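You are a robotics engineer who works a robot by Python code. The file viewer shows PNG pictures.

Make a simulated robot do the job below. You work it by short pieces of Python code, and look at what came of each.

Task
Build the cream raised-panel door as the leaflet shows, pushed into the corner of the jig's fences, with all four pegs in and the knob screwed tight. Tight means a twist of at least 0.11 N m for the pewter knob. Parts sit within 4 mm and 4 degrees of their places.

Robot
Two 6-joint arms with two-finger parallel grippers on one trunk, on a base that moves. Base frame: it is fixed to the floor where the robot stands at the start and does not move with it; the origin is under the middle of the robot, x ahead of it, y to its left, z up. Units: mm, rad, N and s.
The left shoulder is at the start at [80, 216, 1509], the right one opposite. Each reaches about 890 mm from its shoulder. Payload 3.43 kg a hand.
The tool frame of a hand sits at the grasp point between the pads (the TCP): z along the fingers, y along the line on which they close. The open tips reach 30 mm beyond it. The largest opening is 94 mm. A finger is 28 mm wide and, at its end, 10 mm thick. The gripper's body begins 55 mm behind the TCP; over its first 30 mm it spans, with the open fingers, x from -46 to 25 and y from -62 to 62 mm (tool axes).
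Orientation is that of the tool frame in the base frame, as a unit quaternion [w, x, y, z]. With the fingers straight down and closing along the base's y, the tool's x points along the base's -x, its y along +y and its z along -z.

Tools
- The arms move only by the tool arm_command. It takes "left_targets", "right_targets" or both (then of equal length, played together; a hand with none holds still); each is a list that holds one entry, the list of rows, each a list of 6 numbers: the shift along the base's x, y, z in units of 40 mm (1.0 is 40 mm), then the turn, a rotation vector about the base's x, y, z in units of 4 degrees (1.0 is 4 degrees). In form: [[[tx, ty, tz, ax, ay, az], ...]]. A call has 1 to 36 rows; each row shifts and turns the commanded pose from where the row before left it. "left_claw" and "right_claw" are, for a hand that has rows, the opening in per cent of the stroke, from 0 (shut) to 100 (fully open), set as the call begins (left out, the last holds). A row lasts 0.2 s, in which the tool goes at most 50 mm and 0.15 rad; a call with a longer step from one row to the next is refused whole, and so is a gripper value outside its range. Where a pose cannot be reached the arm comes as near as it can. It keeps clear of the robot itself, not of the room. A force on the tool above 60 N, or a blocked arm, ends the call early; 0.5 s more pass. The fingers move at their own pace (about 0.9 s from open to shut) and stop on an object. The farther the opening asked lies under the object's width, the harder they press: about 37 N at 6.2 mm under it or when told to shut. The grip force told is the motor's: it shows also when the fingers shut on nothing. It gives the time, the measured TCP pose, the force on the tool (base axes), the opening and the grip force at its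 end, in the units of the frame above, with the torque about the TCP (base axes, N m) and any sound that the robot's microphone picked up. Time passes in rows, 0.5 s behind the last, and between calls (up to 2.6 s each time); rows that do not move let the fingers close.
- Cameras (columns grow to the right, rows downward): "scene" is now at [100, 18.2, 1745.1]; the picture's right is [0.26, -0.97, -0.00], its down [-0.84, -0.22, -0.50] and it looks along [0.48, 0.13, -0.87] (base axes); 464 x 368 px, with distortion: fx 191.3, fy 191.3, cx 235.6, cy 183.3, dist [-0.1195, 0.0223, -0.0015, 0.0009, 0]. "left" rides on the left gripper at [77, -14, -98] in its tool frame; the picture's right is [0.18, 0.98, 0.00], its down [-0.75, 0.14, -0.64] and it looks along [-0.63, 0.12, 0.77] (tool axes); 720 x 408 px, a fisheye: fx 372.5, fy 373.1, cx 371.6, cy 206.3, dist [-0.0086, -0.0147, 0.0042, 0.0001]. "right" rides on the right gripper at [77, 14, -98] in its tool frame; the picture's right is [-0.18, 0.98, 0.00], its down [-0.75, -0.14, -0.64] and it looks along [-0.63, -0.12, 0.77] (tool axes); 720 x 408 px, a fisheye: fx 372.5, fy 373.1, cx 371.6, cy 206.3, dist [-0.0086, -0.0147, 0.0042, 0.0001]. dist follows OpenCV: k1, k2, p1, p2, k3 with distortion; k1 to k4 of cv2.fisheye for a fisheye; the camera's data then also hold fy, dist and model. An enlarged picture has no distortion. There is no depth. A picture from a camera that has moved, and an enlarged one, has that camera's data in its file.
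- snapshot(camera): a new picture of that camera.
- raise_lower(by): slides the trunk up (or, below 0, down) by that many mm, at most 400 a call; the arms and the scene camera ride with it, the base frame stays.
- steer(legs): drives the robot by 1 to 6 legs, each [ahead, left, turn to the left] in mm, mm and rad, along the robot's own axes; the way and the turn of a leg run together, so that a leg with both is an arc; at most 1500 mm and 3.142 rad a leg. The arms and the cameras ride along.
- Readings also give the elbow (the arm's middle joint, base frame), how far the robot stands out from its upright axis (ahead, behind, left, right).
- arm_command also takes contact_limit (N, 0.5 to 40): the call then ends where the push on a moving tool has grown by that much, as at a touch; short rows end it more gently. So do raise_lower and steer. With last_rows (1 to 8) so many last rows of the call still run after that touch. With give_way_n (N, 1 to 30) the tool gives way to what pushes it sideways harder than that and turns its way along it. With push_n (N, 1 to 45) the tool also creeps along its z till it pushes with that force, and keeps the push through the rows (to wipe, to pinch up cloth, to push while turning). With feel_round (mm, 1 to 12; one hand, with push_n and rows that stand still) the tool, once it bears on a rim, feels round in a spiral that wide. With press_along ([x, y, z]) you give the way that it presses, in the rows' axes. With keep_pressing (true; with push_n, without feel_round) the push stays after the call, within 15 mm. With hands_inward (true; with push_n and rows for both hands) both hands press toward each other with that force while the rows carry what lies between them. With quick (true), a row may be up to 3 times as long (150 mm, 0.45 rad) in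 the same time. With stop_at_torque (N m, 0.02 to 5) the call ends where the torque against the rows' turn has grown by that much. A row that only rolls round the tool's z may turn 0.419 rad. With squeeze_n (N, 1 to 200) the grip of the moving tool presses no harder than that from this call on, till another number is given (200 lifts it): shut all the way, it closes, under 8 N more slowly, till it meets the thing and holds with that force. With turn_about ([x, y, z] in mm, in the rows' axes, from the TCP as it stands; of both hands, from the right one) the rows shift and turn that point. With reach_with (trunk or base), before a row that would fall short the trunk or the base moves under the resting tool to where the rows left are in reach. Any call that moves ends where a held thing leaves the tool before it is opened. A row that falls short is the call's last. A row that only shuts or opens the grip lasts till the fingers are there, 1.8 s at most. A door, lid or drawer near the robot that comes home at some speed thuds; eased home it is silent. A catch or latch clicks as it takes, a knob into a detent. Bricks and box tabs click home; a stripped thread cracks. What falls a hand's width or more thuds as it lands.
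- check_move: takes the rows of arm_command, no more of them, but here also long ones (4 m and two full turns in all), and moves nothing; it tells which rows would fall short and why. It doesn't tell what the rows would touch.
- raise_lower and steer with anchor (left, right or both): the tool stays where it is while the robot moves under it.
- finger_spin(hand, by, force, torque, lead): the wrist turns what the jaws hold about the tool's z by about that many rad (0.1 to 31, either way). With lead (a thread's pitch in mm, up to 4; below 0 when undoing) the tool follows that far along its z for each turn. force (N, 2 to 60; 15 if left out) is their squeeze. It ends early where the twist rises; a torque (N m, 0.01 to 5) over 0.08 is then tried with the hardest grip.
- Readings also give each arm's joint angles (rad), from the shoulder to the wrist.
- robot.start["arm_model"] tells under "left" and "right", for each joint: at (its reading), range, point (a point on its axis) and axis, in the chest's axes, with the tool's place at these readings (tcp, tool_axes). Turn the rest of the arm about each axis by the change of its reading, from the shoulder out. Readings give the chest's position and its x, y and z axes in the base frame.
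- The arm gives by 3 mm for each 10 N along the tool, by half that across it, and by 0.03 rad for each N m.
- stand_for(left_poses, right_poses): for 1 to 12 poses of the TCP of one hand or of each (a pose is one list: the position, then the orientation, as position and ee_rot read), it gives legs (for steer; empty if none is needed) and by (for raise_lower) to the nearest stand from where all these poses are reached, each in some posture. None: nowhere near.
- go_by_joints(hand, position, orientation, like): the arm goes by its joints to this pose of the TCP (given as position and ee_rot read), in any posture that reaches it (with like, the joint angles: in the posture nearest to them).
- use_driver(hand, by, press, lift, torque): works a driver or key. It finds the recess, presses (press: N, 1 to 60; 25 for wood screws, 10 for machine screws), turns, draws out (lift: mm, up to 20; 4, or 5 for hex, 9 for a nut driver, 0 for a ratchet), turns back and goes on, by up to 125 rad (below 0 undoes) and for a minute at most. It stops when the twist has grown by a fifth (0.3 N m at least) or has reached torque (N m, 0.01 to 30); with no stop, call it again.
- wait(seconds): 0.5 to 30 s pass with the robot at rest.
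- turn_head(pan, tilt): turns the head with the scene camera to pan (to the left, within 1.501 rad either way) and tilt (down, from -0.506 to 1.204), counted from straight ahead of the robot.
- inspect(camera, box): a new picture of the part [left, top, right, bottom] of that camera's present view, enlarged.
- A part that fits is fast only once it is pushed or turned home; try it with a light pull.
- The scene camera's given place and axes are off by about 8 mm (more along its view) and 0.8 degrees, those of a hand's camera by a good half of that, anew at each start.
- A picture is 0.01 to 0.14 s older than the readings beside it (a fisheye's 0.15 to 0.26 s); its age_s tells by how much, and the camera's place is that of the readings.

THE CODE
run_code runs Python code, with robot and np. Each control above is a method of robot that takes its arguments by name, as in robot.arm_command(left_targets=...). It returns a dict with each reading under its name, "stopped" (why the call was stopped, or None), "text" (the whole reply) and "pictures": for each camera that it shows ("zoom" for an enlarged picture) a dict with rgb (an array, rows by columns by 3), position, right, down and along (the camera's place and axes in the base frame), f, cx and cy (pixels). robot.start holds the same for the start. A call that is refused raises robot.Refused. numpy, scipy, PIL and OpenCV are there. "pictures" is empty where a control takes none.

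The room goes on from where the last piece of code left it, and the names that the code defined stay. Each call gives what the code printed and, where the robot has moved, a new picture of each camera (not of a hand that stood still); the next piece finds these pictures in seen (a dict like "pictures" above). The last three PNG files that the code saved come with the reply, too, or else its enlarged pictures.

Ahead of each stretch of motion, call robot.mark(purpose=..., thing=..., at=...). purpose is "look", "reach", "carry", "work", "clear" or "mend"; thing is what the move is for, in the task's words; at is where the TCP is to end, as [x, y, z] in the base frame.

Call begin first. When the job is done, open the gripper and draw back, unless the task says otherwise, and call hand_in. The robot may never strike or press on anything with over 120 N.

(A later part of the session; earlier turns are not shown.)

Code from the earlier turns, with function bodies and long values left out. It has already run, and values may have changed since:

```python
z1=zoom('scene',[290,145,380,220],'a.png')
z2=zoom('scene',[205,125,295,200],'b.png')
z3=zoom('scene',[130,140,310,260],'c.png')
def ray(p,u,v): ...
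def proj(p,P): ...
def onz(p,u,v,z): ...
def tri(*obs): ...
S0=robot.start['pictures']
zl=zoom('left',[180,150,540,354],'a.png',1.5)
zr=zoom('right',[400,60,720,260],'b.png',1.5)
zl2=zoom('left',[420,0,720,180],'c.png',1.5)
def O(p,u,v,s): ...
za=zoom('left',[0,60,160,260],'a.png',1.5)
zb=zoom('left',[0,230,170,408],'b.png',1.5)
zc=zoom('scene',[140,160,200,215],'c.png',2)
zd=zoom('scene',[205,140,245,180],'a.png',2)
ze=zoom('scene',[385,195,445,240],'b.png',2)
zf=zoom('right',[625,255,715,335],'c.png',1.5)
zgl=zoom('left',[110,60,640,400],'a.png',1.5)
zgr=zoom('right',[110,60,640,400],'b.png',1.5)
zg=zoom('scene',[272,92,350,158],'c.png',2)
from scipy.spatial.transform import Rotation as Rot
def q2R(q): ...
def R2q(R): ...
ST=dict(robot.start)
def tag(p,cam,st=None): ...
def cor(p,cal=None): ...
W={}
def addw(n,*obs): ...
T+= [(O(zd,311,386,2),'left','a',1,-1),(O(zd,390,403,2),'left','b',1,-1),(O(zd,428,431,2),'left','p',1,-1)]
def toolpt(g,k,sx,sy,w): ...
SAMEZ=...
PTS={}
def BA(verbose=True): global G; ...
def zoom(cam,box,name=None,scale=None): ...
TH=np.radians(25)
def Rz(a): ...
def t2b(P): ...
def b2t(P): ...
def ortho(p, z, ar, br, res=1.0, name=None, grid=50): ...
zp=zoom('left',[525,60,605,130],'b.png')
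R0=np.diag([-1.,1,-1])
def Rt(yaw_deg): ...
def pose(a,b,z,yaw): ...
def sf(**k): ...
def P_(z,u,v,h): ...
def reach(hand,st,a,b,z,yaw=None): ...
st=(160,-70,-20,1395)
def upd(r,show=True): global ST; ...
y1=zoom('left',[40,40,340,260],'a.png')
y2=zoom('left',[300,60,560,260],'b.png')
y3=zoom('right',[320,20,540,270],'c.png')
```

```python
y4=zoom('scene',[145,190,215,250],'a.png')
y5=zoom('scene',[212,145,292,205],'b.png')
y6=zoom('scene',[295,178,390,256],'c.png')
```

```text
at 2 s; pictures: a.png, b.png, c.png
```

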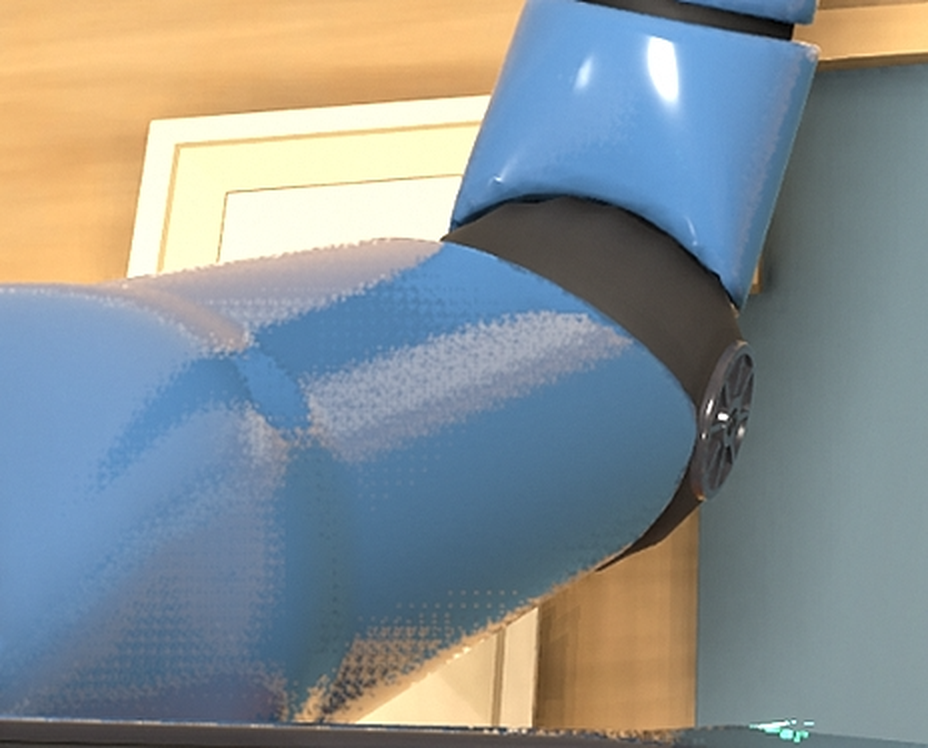

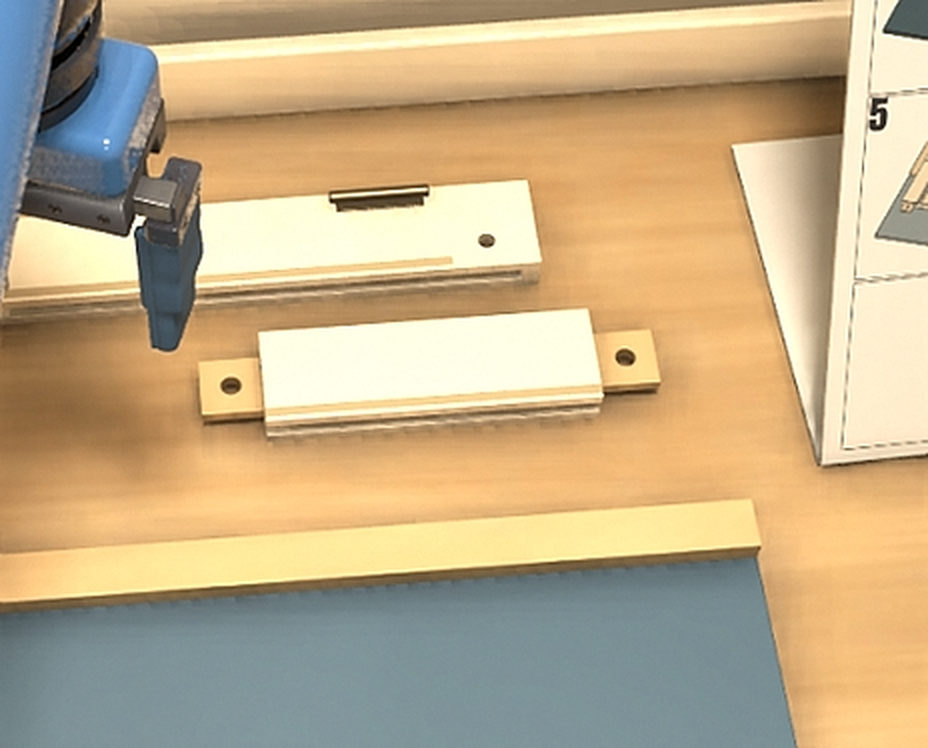

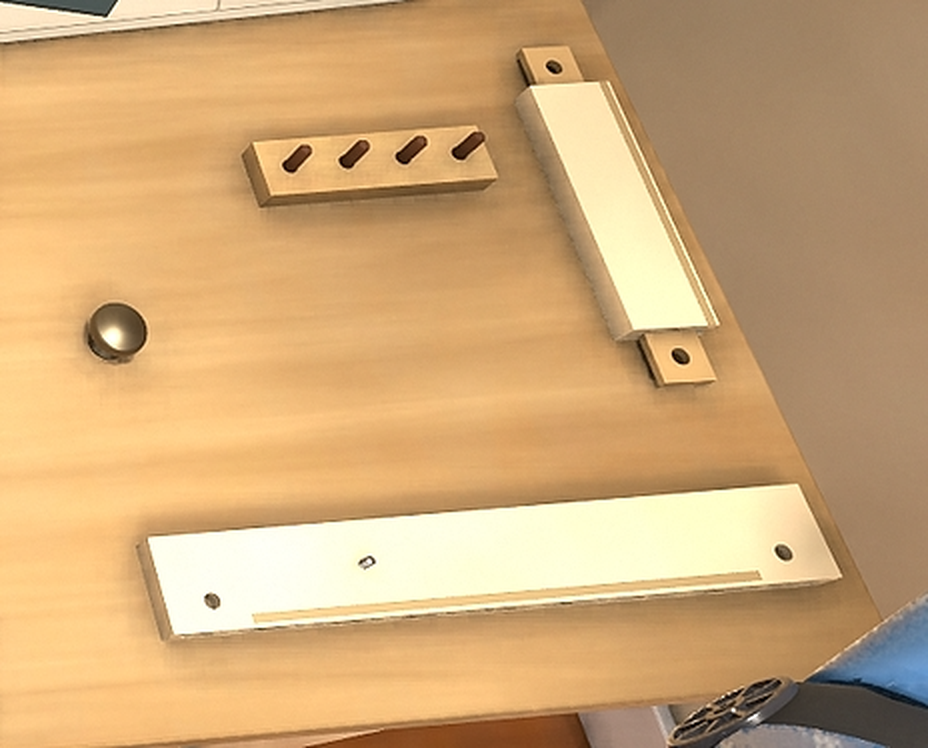

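```python
for p in(S0['left'],zl,zgl,y1,y2,S0['right'],zr,y3):
    t,R,w=p['tool'][p['cam']]
    print(p['cam'],(R.T@(p['position']-t)).round(2),(R.T@p['along']).round(4),(R.T@p['right']).round(4),p['position'])
r=robot.snapshot(camera='left');print(r['text'],r.keys())
```

```text
left [ 77.12 -12.15 -98.22] [-0.6301  0.1159  0.7678] [0.183  0.9832 0.0016] [ 452.3  225.3 1169.8]
left [ 77.12 -12.15 -98.22] [-0.6301  0.1159  0.7678] [0.183  0.9832 0.0016] [ 452.3  225.3 1169.8]
left [ 77.12 -12.15 -98.22] [-0.6301  0.1159  0.7678] [0.183  0.9832 0.0016] [ 452.3  225.3 1169.8]
left [ 77.82 -13.9  -97.92] [-0.6298  0.1187  0.7677] [ 0.1831  0.9831 -0.0018] [ 602.4  271.5 1170.6]
left [ 77.82 -13.9  -97.92] [-0.6298  0.1187  0.7677] [ 0.1831  0.9831 -0.0018] [ 602.4  271.5 1170.6]
right [ 77.17  13.95 -96.77] [-0.63   -0.1202  0.7673] [-0.1849  0.9827  0.0022] [ 364.9 -567.5 1193.4]
right [ 77.17  13.95 -96.77] [-0.63   -0.1202  0.7673] [-0.1849  0.9827  0.0022] [ 364.9 -567.5 1193.4]
right [ 76.48  15.24 -96.85] [-0.6305 -0.1171  0.7673] [-1.830e-01  9.831e-01 -4.000e-04] [ 584.7 -525.1 1194.3]
taken dict_keys(['stopped', 'text', 'taken', 'pictures'])
at 2 s; pictures: none, as the robot has not moved
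```

```python
def mount(h):
    s=-1 if h=='left' else 1; a=np.radians(10.6)*s; e=np.arcsin(0.641)
    rad=np.array([np.cos(a),np.sin(a),0]); al=-rad*np.sin(e)+np.array([0,0,np.cos(e)])
    ri=np.array([-np.sin(a),np.cos(a),0]); dn=np.cross(al,ri)
    return np.array([77,14.3*s,-97.7]),np.array([ri,dn,al]).T
def toolfrom(p,h):
    m,M=mount(h);C=np.array([p['right'],p['down'],p['along']],float).T
    U,_,Vt=np.linalg.svd(C@M.T);R=U@Vt
    return np.array(p['position'])-R@m,R
def cur(h):
    return toolfrom(robot.snapshot(camera=h)['pictures'][h],h)
def ypr(R): return Rot.from_matrix(Rz(-TH)@R@R0.T).as_euler('ZYX',degrees=True)
for h in('left','right'):
    t,R=toolfrom(S0[h],h);print(h,t.round(1),ypr(R).round(2))
    for p in(z1,z2,z3,zc,zd,ze,zg,zl,zl2,za,zb,zgl,zr,zf,zgr): p['tool'][h]=(t,R,93.9)
    t,R=cur(h);print(h,b2t(t).round(1),ypr(R).round(2))
    for p in(y1,y2,y3,y4,y5,y6): p['tool'][h]=(t,R,93.9)
def A(n,*l):
    for z,u,v in l: addw(n,O(z,u,v,z.get('s',2 if z['cam']=='scene' else 1.5)))
A('rail holeL',(y1,990,553),(y5,231,385))
A('rail holeR',(y1,565,623),(y5,625,357))
A('rail farL',(y1,971,621),(y5,259,332))
A('rail farR',(y5,588,309))
A('rail nearR',(y1,553,575),(y5,602,395))
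A('fence endfar',(y1,286,448),(y5,751,499))
A('fence endnear',(y1,226,379),(y5,761,547),(zr,967,713))
A('lf BL',(y1,287,513),(y5,819,463))
A('ks hole R',(y3,269,237),(y6,784,552))
A('ks hole L',(y6,212,601))
A('ks farR',(y3,255,415),(y6,798,484))
A('ks nearR',(y3,144,239),(y6,841,578))
A('ks farL',(y6,148,537)); A('ks nearL',(y6,173,636))
A('rb holeF',(y3,697,998),(y6,554,67))
A('rb holeN',(y3,478,587),(y6,681,356),(z1,655,336))
A('rb FL',(y3,757,963),(y6,529,86))
A('rb NL',(y3,588,603),(y6,631,332),(z1,610,314))
A('ph FL',(y6,252,143));A('ph NL',(y6,273,194));A('ph NR',(y6,497,178))
A('panel farL',(y4,150,121));A('field FL',(y4,227,193))
A('hs holeR',(y5,487,240),(z2,448,156))
A('hs farR',(y5,528,180),(z2,476,110))
SAMEZ[0]+=['rb NL','hs holeR','hs farR'];SAMEZ[1]+=['rb holeN'];SAMEZ.append(['fence endfar','fence endnear'])
BA(False)
for n in PTS: print(n,b2t(PTS[n]).round(1))
ZT=PTS['ks farL'][2]
print([P_(y2,u,v,ZT) for u,v in((868,495),(691,531),(691,546),(0,775),(478,712),(0,628))])
print([P_(y5,u,v,ZT) for u,v in((528,180),(541,262),(452,260),(205,203))])
```

```text
left [ 529.3  239.7 1072.1] [-2.494e+01  1.000e-02  2.000e-02]
left [ 738.1  -21.5 1073. ] [-2.001e+01 -8.000e-02 -2.000e-02]
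right [ 441.9 -581.7 1095.7] [-2.494e+01 -0.000e+00 -1.000e-02]
right [ 375.7 -762.9 1096.8] [-2.001e+01 -1.400e-01  1.000e-02]
cost 59.63641451318285 307
scene [-0.38 -0.77 -0.47] [ -3.4   7.2 -10. ] sd [0.1  0.1  0.05] [1.9 1.6 1.8]
left [-0.32  0.34  0.45] [ 0.2 -3.8  8.5] sd [0.11 0.06 0.06] [0.2 0.6 1.3]
right [-0.04  0.13  0.08] [ 0.6 -1.4 -5.2] sd [0.13 0.09 0.06] [0.3 0.7 1.4]
G [ 24.1  21.5  39.2 -63.   13.4  29.7  23.4  46.8 -54.4   0.4]
[('ks nearL', 'scene', array([1.2, 0.3])), ('ks nearR', 'right', array([0.4, 2. ])), ('fence endfar', 'right', array([-3.6, -0.9])), ('fence endfar', 'left', array([ 1.4, -0.4])), ('knob', 'scene', array([0.1, 1.4])), ('fence endnear', 'scene', array([ 2.1, -0.1])), ('fence endnear', 'right', array([13. , 14.3])), ('rb NL', 'scene', array([ 1.4, -1.5]))]
ks hole L [ 390.4 -461.7  869. ]
ks hole R [ 391.1 -771.3  869.1]
ks farL [ 425.7 -437.   869. ]
ks nearL [ 375.5 -436.6  868.9]
ks farR [ 425.9 -796.1  869. ]
ks nearR [ 376.5 -795.9  869. ]
ks nearL bot [ 375.6 -436.8  850. ]
rail holeL [800.9 -93.8 863.5]
rail holeR [ 801.1 -283.3  863.6]
rail farL [ 827.1 -109.5  869. ]
rail farR [ 827.2 -268.6  869. ]
panel farL [680.8 319.2 878.8]
fence endfar [ 714.2 -326.4  872.7]
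knob [ 541.4 -451.5  870.5]
lf TR [ 904.7 -779.9 1115.4]
lf BR [ 755.5 -784.6  856.5]
lf BL [ 739.9 -367.1  856.6]
lf a [ 786.3 -374.8  937.9]
lf b [ 789.6 -474.3  938.8]
lf c [ 794.5 -574.9  937.2]
lf d [ 834.4 -473.  1013.8]
lf e [ 839.1 -573.4 1013.1]
lf f [ 840.5 -672.8 1014.4]
ph FL [ 654.2 -567.5  866.9]
ph NL [ 618.9 -567.8  866.8]
ph NR [ 618.7 -706.2  866.8]
ph NLb [ 619.4 -567.4  849.9]
rb holeF [ 692.9 -773.7  863.4]
rb FL [ 678.5 -749.5  869.2]
field FL [642.3 279.7 885.3]
field FR [641.6 184.3 885.3]
rail nearR [ 776.6 -267.6  871.2]
fence endnear [ 690.6 -328.9  871.6]
rb holeN [ 502.4 -769.6  863.4]
rb NL [ 518.4 -745.   869. ]
hs holeR [ 871.5 -225.1  869. ]
hs farR [ 906.2 -250.1  869. ]
[array([854.1, 109.3, 869. ]), array([857.1,  66.5, 869. ]), array([861.6,  66.6, 869. ]), array([ 906. , -128.3,  869. ]), array([906.4,   9.5, 869. ]), array([ 856. , -112.9,  869. ])]
[array([ 906.2, -250.2,  869. ]), array([ 856.1, -249.9,  869. ]), array([ 860.8, -206.7,  869. ]), array([905.2, -88.3, 869. ])]
at 2 s; pictures: none, as the robot has not moved
```

```python
W['fence endnear']=W['fence endnear'][:2]; W['ks nearR']=[o for o in W['ks nearR'] if o[0] is not y3]; W['fence endfar']=[o for o in W['fence endfar'] if o[0] is not zr]
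BA(False)
print('room corner',P_(y3,235,690,0))
print([P_(y2,u,v,PTS['ks farL'][2]) for u,v in((868,495),(0,775),(478,712))],[P_(y5,u,v,PTS['ks farL'][2]) for u,v in((528,180),(541,262))],PTS['ks nearL bot'][2],PTS['ks farL'][2],PTS['fence endfar'][2])
from scipy.spatial.transform import Slerp
def plan(start,wps,v=38,w=0.135,blend=25,n=None,ease=2.0):
    # start/wps: (pos in base, R). Rounded corners, eased ends. Returns list of poses per row.
    P=[np.array(start[0],float)]+[np.array(p,float) for p,_ in wps];Rs=[start[1]]+[R for _,R in wps]
    seg=[max(np.linalg.norm(P[i+1]-P[i])/v,Rot.from_matrix(Rs[i+1]@Rs[i].T).magnitude()/w,1e-3) for i in range(len(P)-1)]
    S=np.r_[0,np.cumsum(seg)];sl=Slerp(S,Rot.from_matrix(np.array(Rs)))
    lin=lambda s:np.array([np.interp(s,S,[p[k] for p in P]) for k in range(3)])
    def pos(s):
        for i in range(1,len(P)-1):
            h0=min(seg[i-1]*.5,blend/max(np.linalg.norm(P[i]-P[i-1]),1e-6)*seg[i-1]);h1=min(seg[i]*.5,blend/max(np.linalg.norm(P[i+1]-P[i]),1e-6)*seg[i])
            if S[i]-h0<s<S[i]+h1:
                u=(s-S[i]+h0)/(h0+h1);return (1-u)**2*lin(S[i]-h0)+2*u*(1-u)*P[i]+u*u*lin(S[i]+h1)
        return lin(s)
    n=n or int(np.ceil(S[-1]+ease))
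    vel=np.minimum(1,np.minimum(np.arange(n)+.5,n-np.arange(n)-.5)/max(ease,.5));ss=np.cumsum(vel)/vel.sum()*S[-1]
    return [(pos(s),sl(min(s,S[-1])).as_matrix()) for s in ss]
def torows(start,ps):
    rows=[];p0,R_0=start
    for p,R in ps:
        rows.append([float(x) for x in np.r_[(p-p0)/40,np.degrees(Rot.from_matrix(R@R_0.T).as_rotvec())/4]]);p0,R_0=p,R
    return rows
def WP(a,b,z,yaw): return (t2b([a,b,z]),Rt(yaw))
def chk(**k):
    r=robot.check_move(**k);print(r['text']);return r
def show(h):
    t,R=cur(h);print('  true',h,b2t(t).round(1),ypr(R).round(2));return b2t(t),ypr(R)
def go(h,wps,claw=None,v=38,w=0.135,blend=25,n=None,ease=2.0,hold=0,pre=0,dry=False,start=None,**kw):
    s=start or cur(h);wps=[WP(*x) if len(x)==4 else x for x in wps]
    rows=[[0.]*6]*pre+torows(s,plan(s,wps,v,w,blend,n,ease))+[[0.]*6]*hold
    if dry: print(len(rows),'rows');return chk(**{h+'_targets':[rows]})
    a={h+'_targets':[rows]}
    if claw is not None:a[h+'_claw']=claw
    r=upd(robot.arm_command(**a,**kw));show(h);return r
def grip(h,claw,n=1,**kw):
    r=upd(robot.arm_command(**{h+'_targets':[[[0.]*6]*n],h+'_claw':claw},**kw));show(h);return r
def mark(p,thing,a,b,z): robot.mark(purpose=p,thing=thing,at=[round(float(x),1) for x in t2b([a,b,z])])
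_zoom=zoom
def zoom(cam,box,name=None,scale=None):
    z=_zoom(cam,box,name,scale)
    for h in('left','right'):
        t,R=cur(h);z['tool'][h]=(t,R,ST[h+'_grip_width'])
    return z
mark('reach','hinge stile',881,-66,925)
r=upd(robot.raise_lower(by=-113))
go('left',[(881,-66,925,-90)],dry=True)
```

```text
cost 24.438142163204773 301
scene [-0.43 -0.74 -0.44] [-4.   6.4 -9.6] sd [0.1  0.1  0.06] [1.9 1.7 1.8]
left [-0.25  0.34  0.47] [ 0.3 -3.7  8.8] sd [0.11 0.07 0.06] [0.2 0.6 1.3]
right [0.02 0.11 0.06] [ 0.6 -1.3 -4.9] sd [0.14 0.09 0.06] [0.3 0.7 1.4]
G [ 24.1  21.4  39.  -63.   13.4  29.7  23.4  46.6 -54.4   0.4]
[('ks nearL', 'scene', array([1.3, 0.3])), ('ks nearR', 'right', array([0.3, 1.3])), ('knob', 'scene', array([0.4, 1.4])), ('rb FL', 'right', array([-0.4, -1.1])), ('rb NL', 'scene', array([ 1.4, -1.7]))]
room corner [  993.3 -1169.      0. ]
[array([854.3, 109.4, 868.5]), array([ 906. , -128.4,  868.5]), array([906.5,   9.5, 868.5])] [array([ 906.1, -250.2,  868.5]), array([ 856. , -249.8,  868.5])] 849.4649503299938 868.4857526807284 873.7289408453163
t 4.4 stopped None
  left [740.6 -22.4 960.7] ypr [-1.996e+01  1.000e-02 -1.100e-01] F [-0.4 -0.  -0.6] T [-0.03 -0.01 -0.01] w 93.9 gf 0.0
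  right [ 375.9 -763.3  984.2] ypr [-20.07   0.     0.  ] F [-0.3 -0.1  0.2] T [ 0.02 -0.03 -0.03] w 93.9 gf 0.0
  base [169.7, 6.6, 0.087] chest [172.4, 7.1, 1396.2]
12 rows
every row is in reach
at 4 s; pictures: scene, right, left
```

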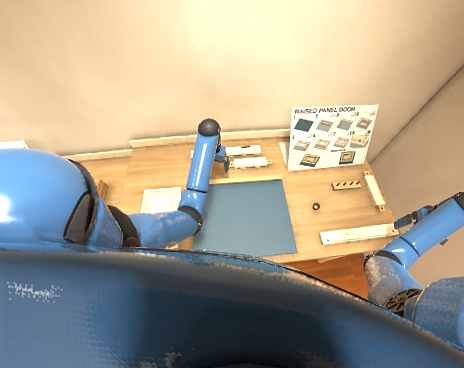

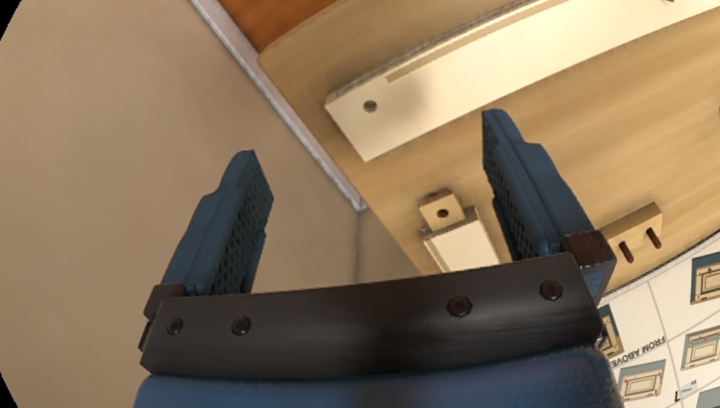

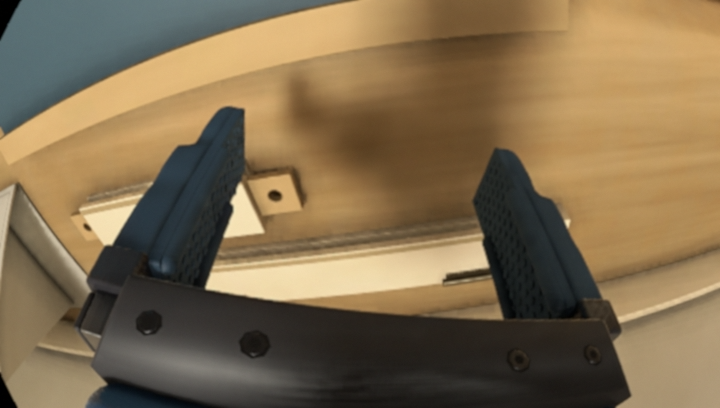

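```python
x1=zoom('left',[215,140,335,260],'a.png')
x2=zoom('right',[310,50,500,270],'b.png')
x3=zoom('scene',[130,172,215,256],'c.png')
```

```text
at 4 s; pictures: a.png, b.png, c.png
```

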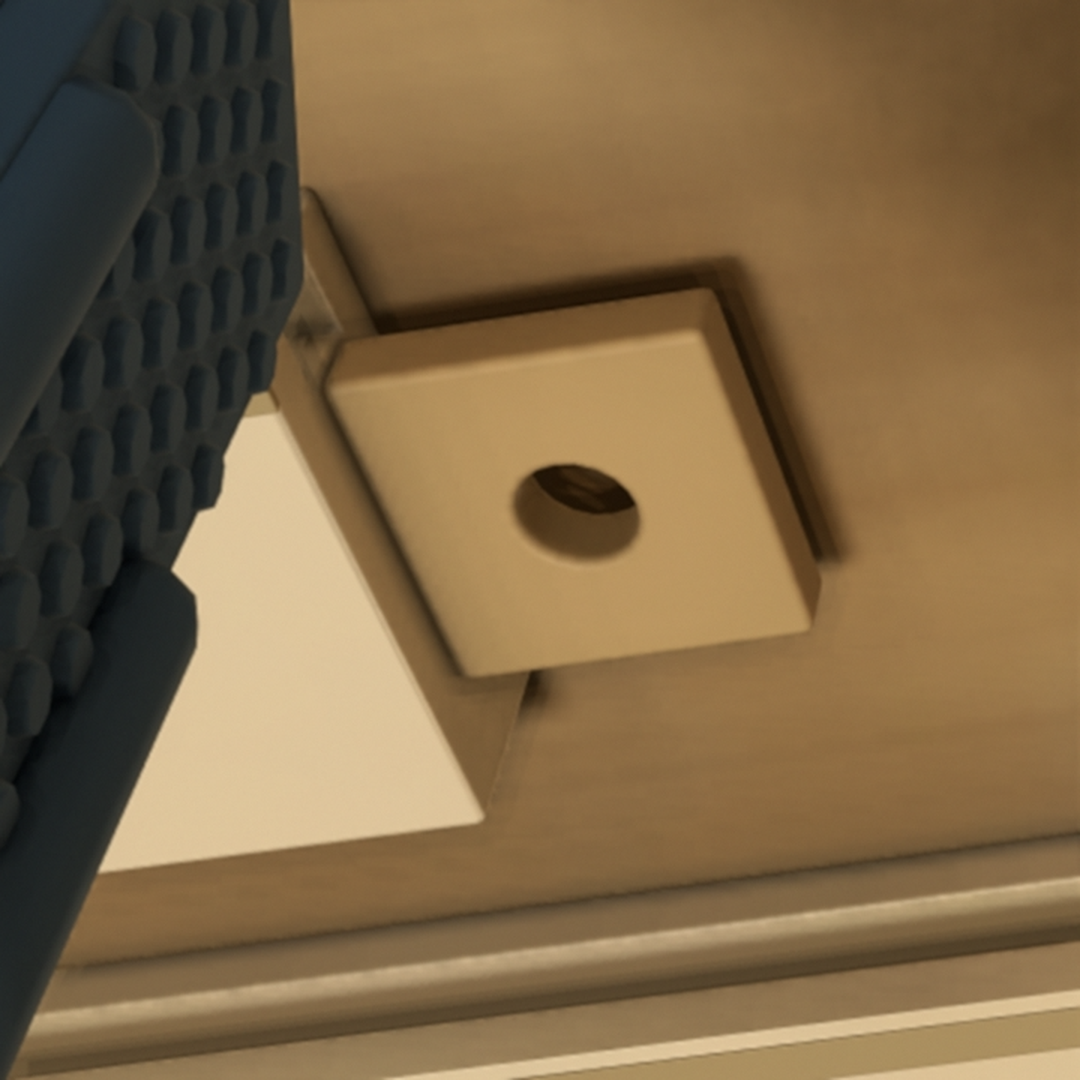

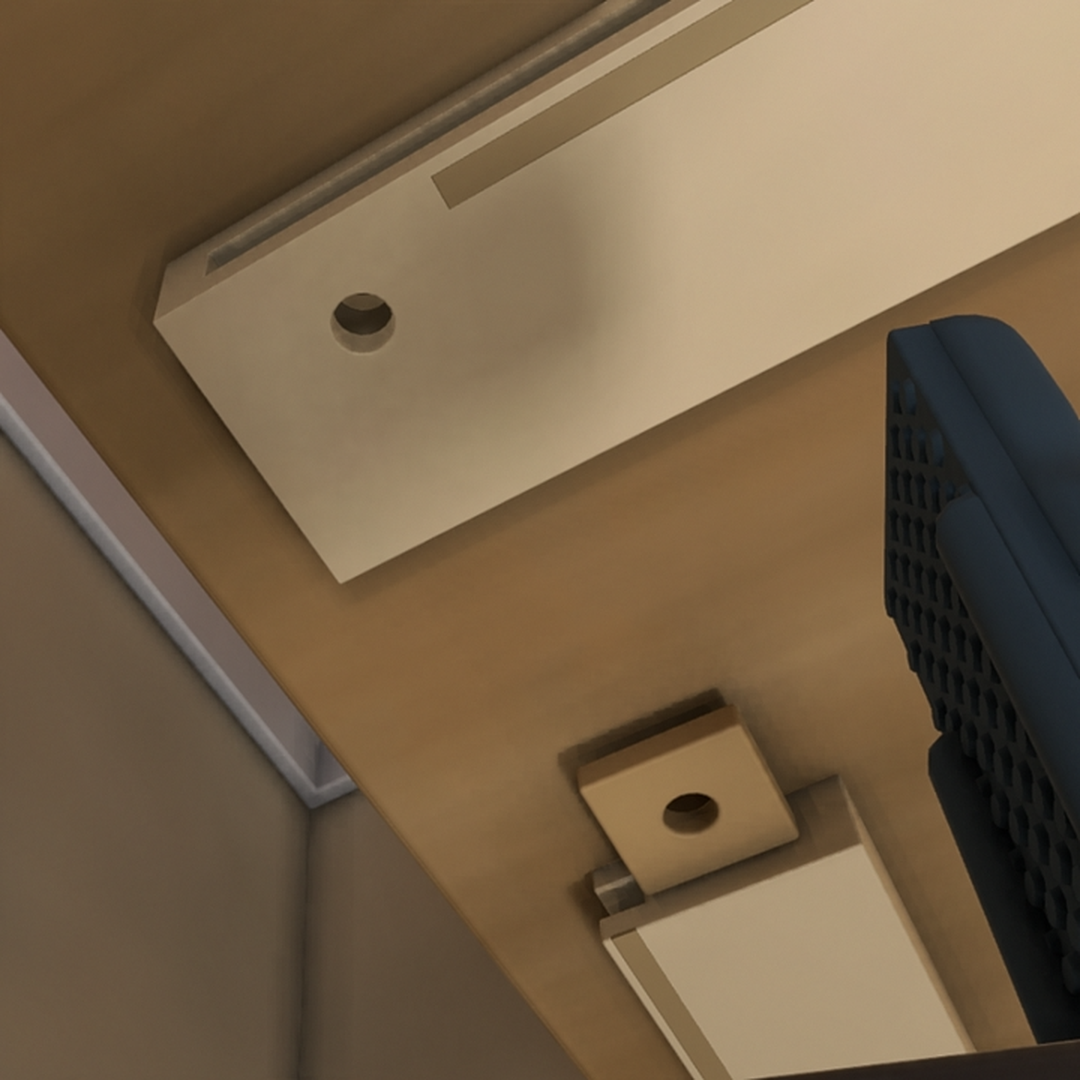

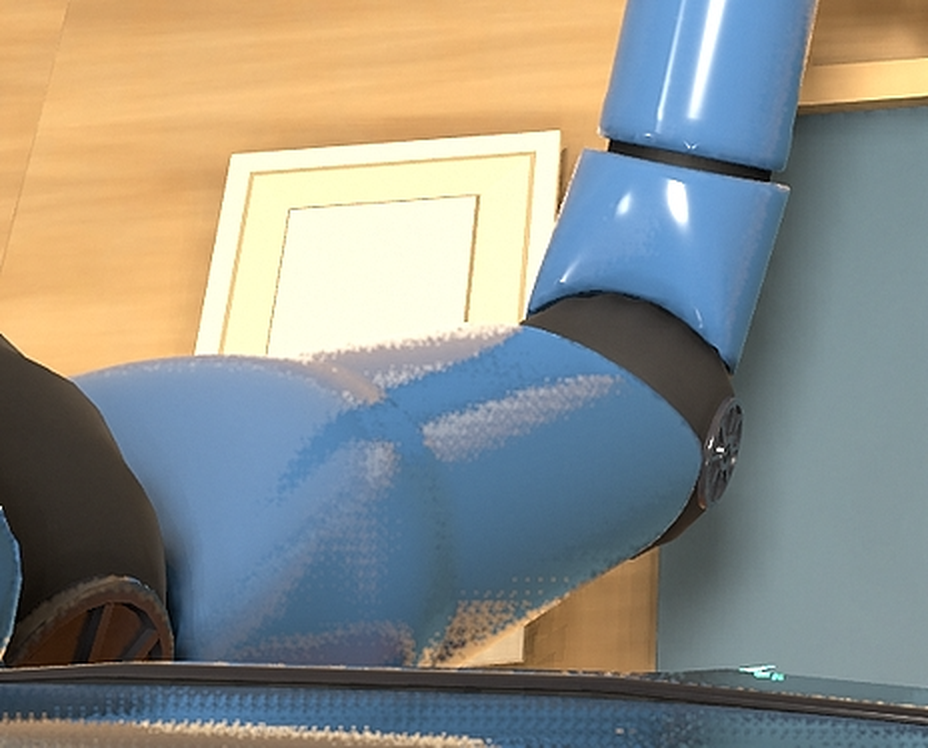

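```python
A('rail holeL',(x1,577,512));A('rail farL',(x1,484,821))
A('ks hole R',(x2,363,322));A('ks farR',(x2,340,583));A('ks nearR',(x2,154,321));A('rb holeN',(x2,691,812));A('rb NL',(x2,862,844))
W['rb NL']=[o for o in W['rb NL'] if o[0] is not z1];W['ks nearL']=[o for o in W['ks nearL'] if o[0] is not y6]
A('panel farL',(x3,231,154));A('field FL',(x3,289,210));A('field FR',(x3,476,196));A('panel farR',(x3,561,129),(zp,354,842),(zl2,283,734))
SAMEZ.append(['panel farL','panel farR'])
BA(False)
for n in ('rail holeL','rail holeR','rail farL','rail farR','panel farL','panel farR','field FL','field FR','fence endfar','fence endnear','hs farR','ks nearL bot'): print(n,b2t(PTS[n]).round(1))
zt=PTS['rail holeL'][2]
print('tenon',[P_(x1,u,v,zt) for u,v in((330,393),(699,333),(810,630),(467,676),(514,505),(640,520))])
print('panel nearR',P_(x3,523,662,PTS['panel farR'][2]))
print('mortise end',P_(x2,206,274,zt),P_(x2,154,321,PTS['ks farL'][2]),P_(x2,331,322,PTS['ks farL'][2]),P_(x2,396,322,PTS['ks farL'][2]))
mark('reach','hinge stile',881,-66,920)
r=go('left',[(881,-66,920,-90)],claw=72)
```

```text
cost 29.306637420088453 325
scene [-0.5  -0.73 -0.38] [-4.6  5.6 -8.8] sd [0.09 0.1  0.05] [1.9 1.5 1.7]
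left [-0.13  0.36  0.52] [ 0.3 -3.4  9.2] sd [0.09 0.06 0.06] [0.2 0.6 1.3]
right [0.22 0.1  0.09] [ 0.6 -0.9 -4.3] sd [0.11 0.08 0.06] [0.3 0.6 1.3]
G [ 24.1  21.2  38.7 -63.   13.3  29.7  23.4  46.3 -54.4   0.2]
[('ks nearR', 'right', array([0.4, 1.4])), ('rail holeR', 'left', array([ 1.2, -0.5])), ('knob', 'scene', array([0.7, 1.4])), ('lf BL', 'scene', array([1.4, 0.5])), ('rb FL', 'right', array([-0.3, -1.1])), ('rb NL', 'scene', array([ 1.3, -1.9])), ('panel farR', 'scene', array([-1.1,  0.6]))]
rail holeL [801.3 -93.6 861.3]
rail holeR [ 801.1 -283.4  861.5]
rail farL [ 827.1 -109.3  867.1]
rail farR [ 827.2 -268.5  867.1]
panel farL [680.9 319.1 879.1]
panel farR [681.5 144.9 879.1]
field FL [642.5 280.  885.1]
field FR [641.7 184.3 885.1]
fence endfar [ 713.7 -325.5  873.2]
fence endnear [ 690.  -325.6  873.2]
hs farR [ 906.3 -250.   867.1]
ks nearL bot [ 375.5 -436.3  848.5]
tenon [array([ 787. , -107.9,  861.3]), array([786.5, -78.9, 861.3]), array([816. , -79.1, 861.3]), array([ 815.9, -107.9,  861.3]), array([799.7, -98. , 861.3]), array([802.8, -88.9, 861.3])]
panel nearR [406.1 143.7 879.1]
mortise end [ 375.4 -787.2  861.3] [ 375.5 -795.4  867.2] [ 388.  -774.5  867.2] [ 392.6 -766.8  867.2]
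t 7.2 stopped None
  left [881.6 -66.  919.7] ypr [-9.009e+01  3.000e-02  2.500e-01] F [-0.2 -0.2 -0.5] T [ 0.01 -0.02  0.02] w 68.1 gf 0.1
  right [ 375.9 -764.4  983.3] ypr [-20.07   0.     0.  ] F [-0.2  0.3 -0.5] T [-0.02 -0.01 -0.03] w 93.9 gf 0.0
  > left joints allow a turn about the tool's z of: [1.745, -4.189]
  base [169.7, 6.6, 0.087] chest [172.7, 7.1, 1396.1]
  true left [881.7 -64.7 919.6] [-9.007e+01 -1.000e-01  9.000e-02]
at 7 s; pictures: scene, left
```

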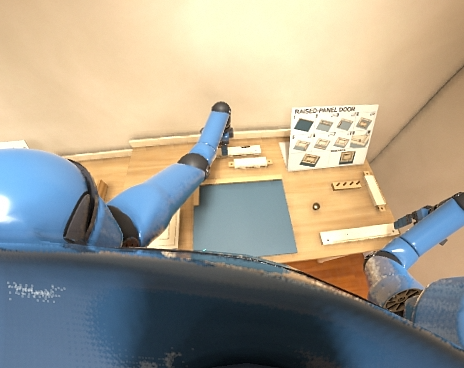

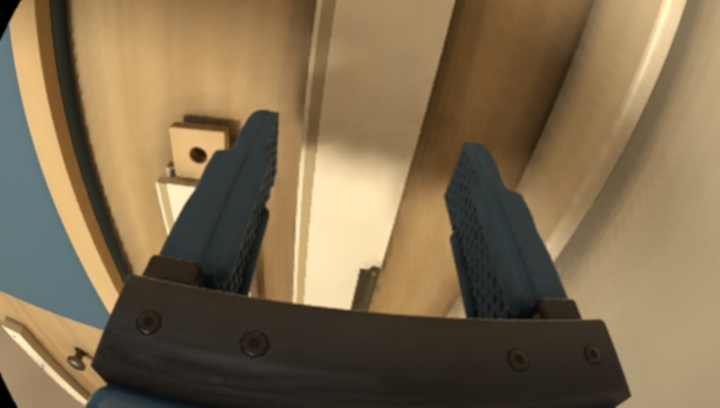

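```python
x4=zoom('left',[130,90,290,250],'a.png')
x5=zoom('left',[230,0,530,310],'b.png')
x6=zoom('left',[0,20,200,260],'c.png')
```

```text
at 7 s; pictures: a.png, b.png, c.png
```

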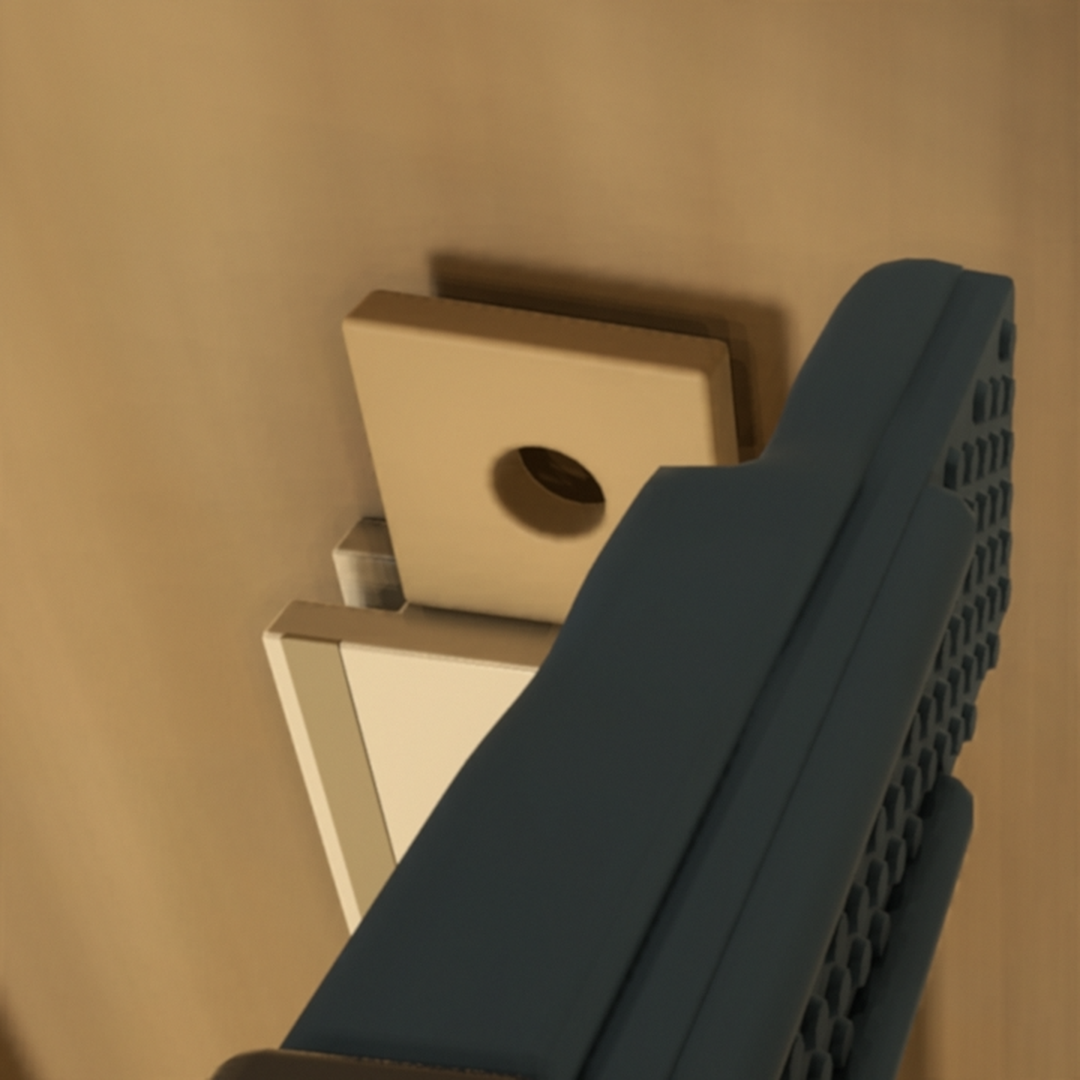

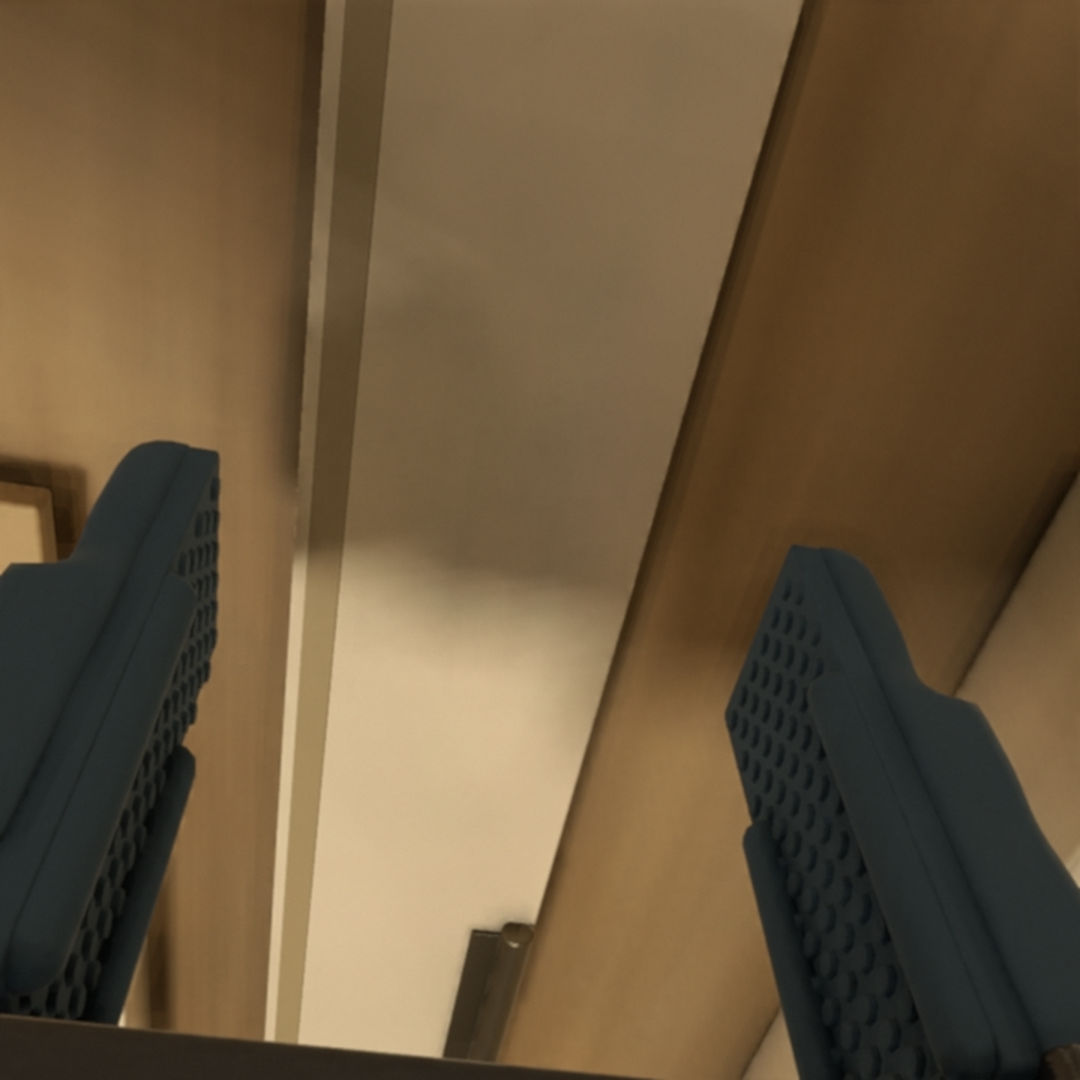

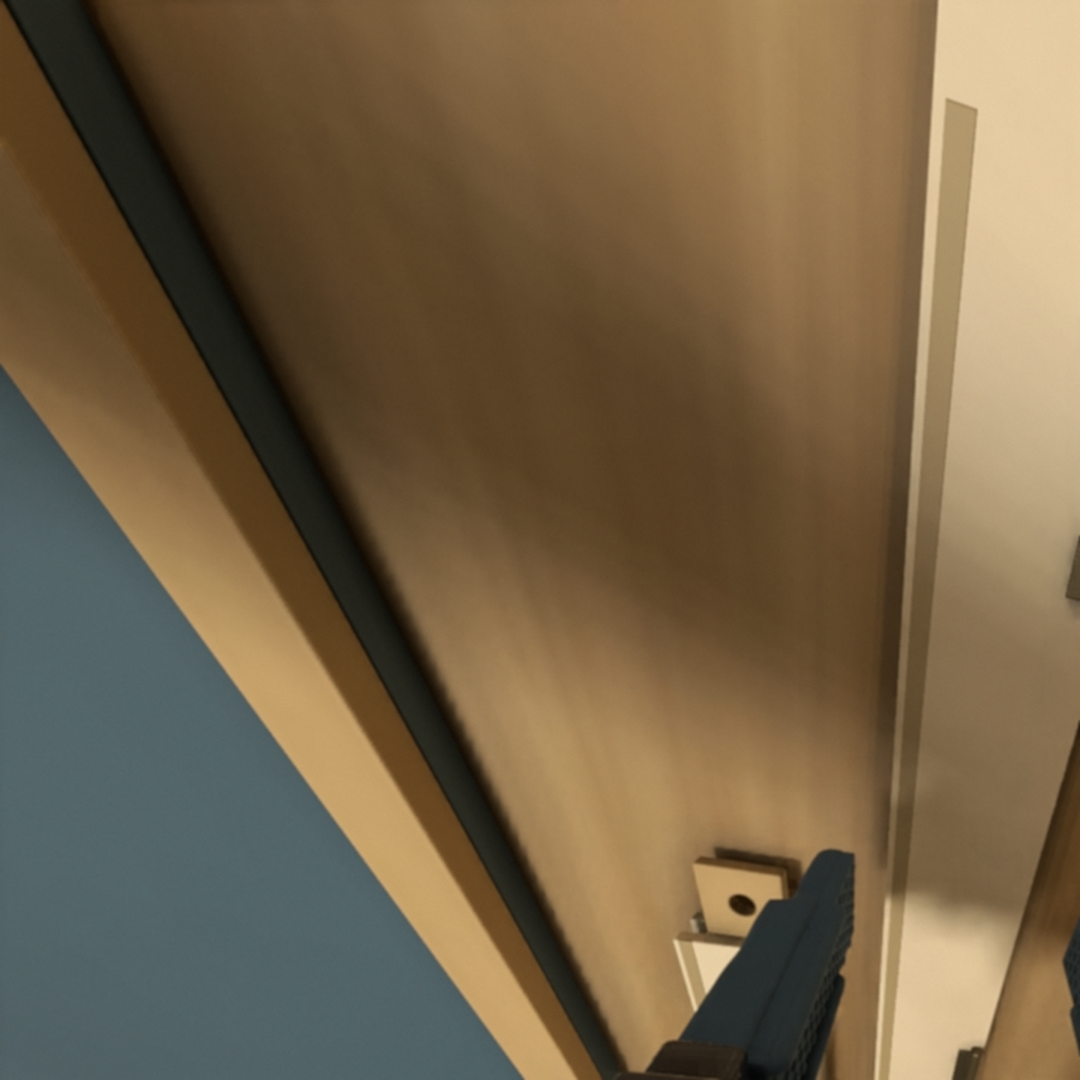

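```python
A('rail holeL',(x4,547,492))
A('tn1',(x4,342,323),(x1,699,333));A('tn2',(x4,708,371),(x1,810,630))
A('rail nearL',(x4,262,637),(y1,936,507),(zl,458,472))
A('hs strip',(x6,946,99),(y2,691,531));A('hs strip2',(x6,977,109),(y2,691,546))
for (u,v),k in zip([(218,452),(793,546),(725,717)],[('t',1,-1),('t',1,1),('t',-1,1)]): T.append((O(x5,u,v,1.5),'left')+k)
SAMEZ[1]+=['tn1','tn2'];SAMEZ[0]+=['hs strip','hs strip2']
BA(False)
def pt(*ns):
    for n in ns: print(n,b2t(PTS[n]).round(1))
pt('rail holeL','rail holeR','rail farL','rail nearL','rail farR','tn1','tn2','hs strip','panel farL','panel farR','field FL','field FR','fence endfar','fence endnear','hs farR','ks nearL bot')
zt=PTS['hs strip'][2]
print('near edge',[P_(x5,u,v,zt) for u,v in((325,0),(292,570),(266,1040))]);print('far edge',[P_(x5,u,v,zt) for u,v in((803,0),(640,560),(538,920))])
def ona(z,u,v,a,k=0):
    p,u,v=O(z,u,v,z.get('s',2 if z['cam']=='scene' else 1.5));o,d=ray(cor(p),u,v);o=b2t(o);d=b2t(d);return (o+d*(a-o[k])/d[k]).round(1)
af=b2t(PTS['fence endfar'])[0]
print('fence back top/mat/table',[ona(x6,u,v,af) for u,v in((228,500),(293,500),(340,500))])
print('fence inner top',P_(x6,0,366,PTS['fence endfar'][2]),P_(x6,525,1078,PTS['fence endfar'][2]))
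```

```text
cost 40.4298070979198 359
scene [-0.52 -0.77 -0.37] [ -3.7   5.4 -10.3] sd [0.08 0.1  0.04] [1.8 1.4 1.5]
left [-0.12  0.33  0.53] [ 0.3 -3.4  8. ] sd [0.08 0.05 0.05] [0.2 0.6 0.9]
right [0.24 0.04 0.1 ] [ 0.7 -0.8 -5.7] sd [0.1  0.06 0.06] [0.2 0.6 1. ]
G [ 24.3  21.5  39.1 -63.6  13.5  29.9  23.6  46.8 -55.    0.7]
[('ks nearL', 'scene', array([ 1.1, -0.2])), ('ks nearR', 'right', array([0.6, 1.6])), ('rail holeR', 'right', array([-1.2,  0.4])), ('rail holeR', 'left', array([ 1.5, -0.5])), ('rail farR', 'scene', array([-1.1, -0.1])), ('knob', 'scene', array([0.8, 1.4])), ('lf BL', 'scene', array([1.4, 0.5])), ('rb NL', 'scene', array([ 1.4, -1.8])), ('panel farR', 'scene', array([-1.3,  0.7])), ('rail nearL', 'left', array([-0.1, -1.2])), ('rail nearL', 'left', array([-1.3,  0.4])), ('rail nearL', 'left', array([-0.6,  1.5]))]
rail holeL [801.  -93.8 861.6]
rail holeR [ 800.4 -283.7  861.9]
rail farL [ 825.9 -109.1  868.5]
rail nearL [ 776.  -109.2  867.2]
rail farR [ 825.9 -268.3  868.5]
tn1 [786.4 -79.3 861.6]
tn2 [816.1 -79.1 861.6]
hs strip [855.5  66.7 868.6]
panel farL [680.3 319.3 879.7]
panel farR [680.8 145.1 879.8]
field FL [641.8 280.2 885.8]
field FR [640.9 184.5 885.9]
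fence endfar [ 712.7 -325.6  874.1]
fence endnear [ 689.  -325.7  874.1]
hs farR [ 904.9 -249.9  868.5]
ks nearL bot [ 374.6 -436.3  849.6]
near edge [array([853.7,  -8.1, 868.6]), array([854.2, -78.7, 868.6]), array([ 855.4, -196.1,  868.6])]
far edge [array([903.5,   1. , 868.6]), array([903.9, -68.2, 868.6]), array([ 905. , -148.5,  868.6])]
fence back top/mat/table [array([712.7,  -3.4, 869.7]), array([712.7,  -2. , 856.7]), array([ 7.127e+02, -8.000e-01,  8.456e+02])]
fence inner top [692.    9.4 874.1] [ 692.6 -201.5  874.1]
at 7 s; pictures: none, as the robot has not moved
```

```python
mark('reach','hinge stile',880,-69,883.5)
r=go('left',[(880,-69,883.5,-90)],v=14,ease=1.5)
r=grip('left',40)
```

```text
t 8.4 stopped None
  left [880.9 -71.3 884.1] ypr [-90.   0.   0.] F [-0.2 -0.1  0.9] T [-0.04 -0.01  0.02] w 68.1 gf 0.1
  right [ 376.1 -764.5  983.2] ypr [-20.07   0.     0.  ] F [0.7 0.9 0.2] T [0.   0.   0.01] w 93.9 gf 0.1
  > left joints allow a turn about the tool's z of: [1.745, -4.189]
  base [169.7, 6.6, 0.087] chest [172.9, 7.1, 1396.1]
  true left [878.8 -70.9 883.7] [-9.e+01 -2.e-02  6.e-02]
t 9.2 stopped None
  left [880.1 -70.4 883.4] ypr [-90.   0.   0.] F [ 0.1 -0.  -0.7] T [ 0.01 -0.03  0.02] w 49.7 gf 37.0
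  right [ 376.  -764.3  983.2] ypr [-20.07   0.     0.  ] F [-0.5  0.4  0.4] T [0.01 0.04 0.  ] w 93.9 gf 0.1
  > left_mean force: [-0.05, 0.33, -0.16]
  > right_mean force: [0.09, 0.1, 0.0]
  > left joints allow a turn about the tool's z of: [1.745, -4.189]
  base [169.7, 6.6, 0.087] chest [172.8, 7.2, 1396.1]
  true left [880.2 -70.1 883.5] [-8.995e+01 -4.000e-02  1.200e-01]
at 9 s; pictures: scene, left
```

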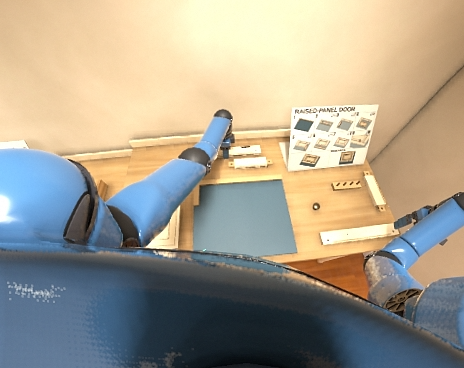

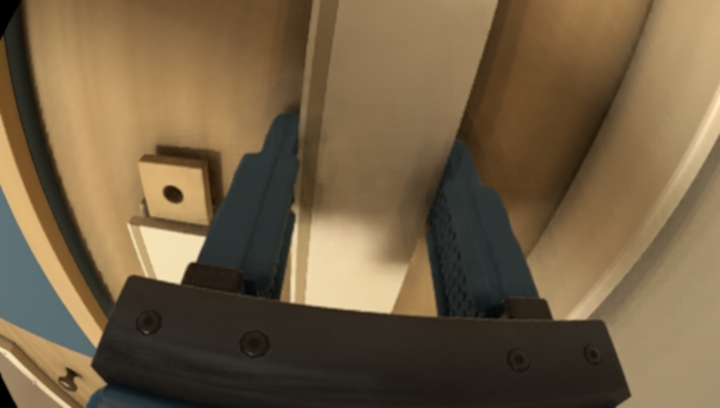

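```python
def cur(h):
    t,R=toolfrom(robot.snapshot(camera=h)['pictures'][h],h)
    t2=np.array(ST[h+'_position']);R2=q2R(ST[h+'_ee_rot'])
    return 0.6*t+0.4*t2,Rot.from_matrix(np.array([R,R2])).mean([.7,.3]).as_matrix()
def zoom(cam,box,name=None,scale=None):
    z=_zoom(cam,box,name,scale)
    for h in('left','right'):
        t,R=toolfrom(robot.snapshot(camera=h)['pictures'][h],h);z['tool'][h]=(t,R,ST[h+'_grip_width'])
    return z
np.set_printoptions(suppress=True)
mark('carry','hinge stile',643,-124,895)
r=go('left',[(878,-70,926,-90),(643,-124,926,-90),(643,-124,903,-90)],v=36,blend=22)
w1=zoom('scene',[190,168,300,215],'a.png')
w2=zoom('left',[200,0,620,310],'b.png')
```

```text
t 11.9 stopped None
  left [ 643.9 -125.3  902.9] ypr [-89.93  -0.03  -0.25] F [-0.5  0.  -1.4] T [-0.01  0.04  0.  ] w 49.7 gf 36.4
  right [ 376.1 -764.4  983.1] ypr [-20.07   0.     0.  ] F [ 0.2 -0.3  0.5] T [-0.    0.02  0.01] w 93.9 gf 0.0
  > left joints allow a turn about the tool's z of: [1.92, -3.84]
  base [169.7, 6.6, 0.087] chest [173.2, 8.3, 1396.8]
  true left [ 643.7 -125.3  902.7] [-89.98   0.01  -0.22]
at 12 s; pictures: scene, left, a.png, b.png
```

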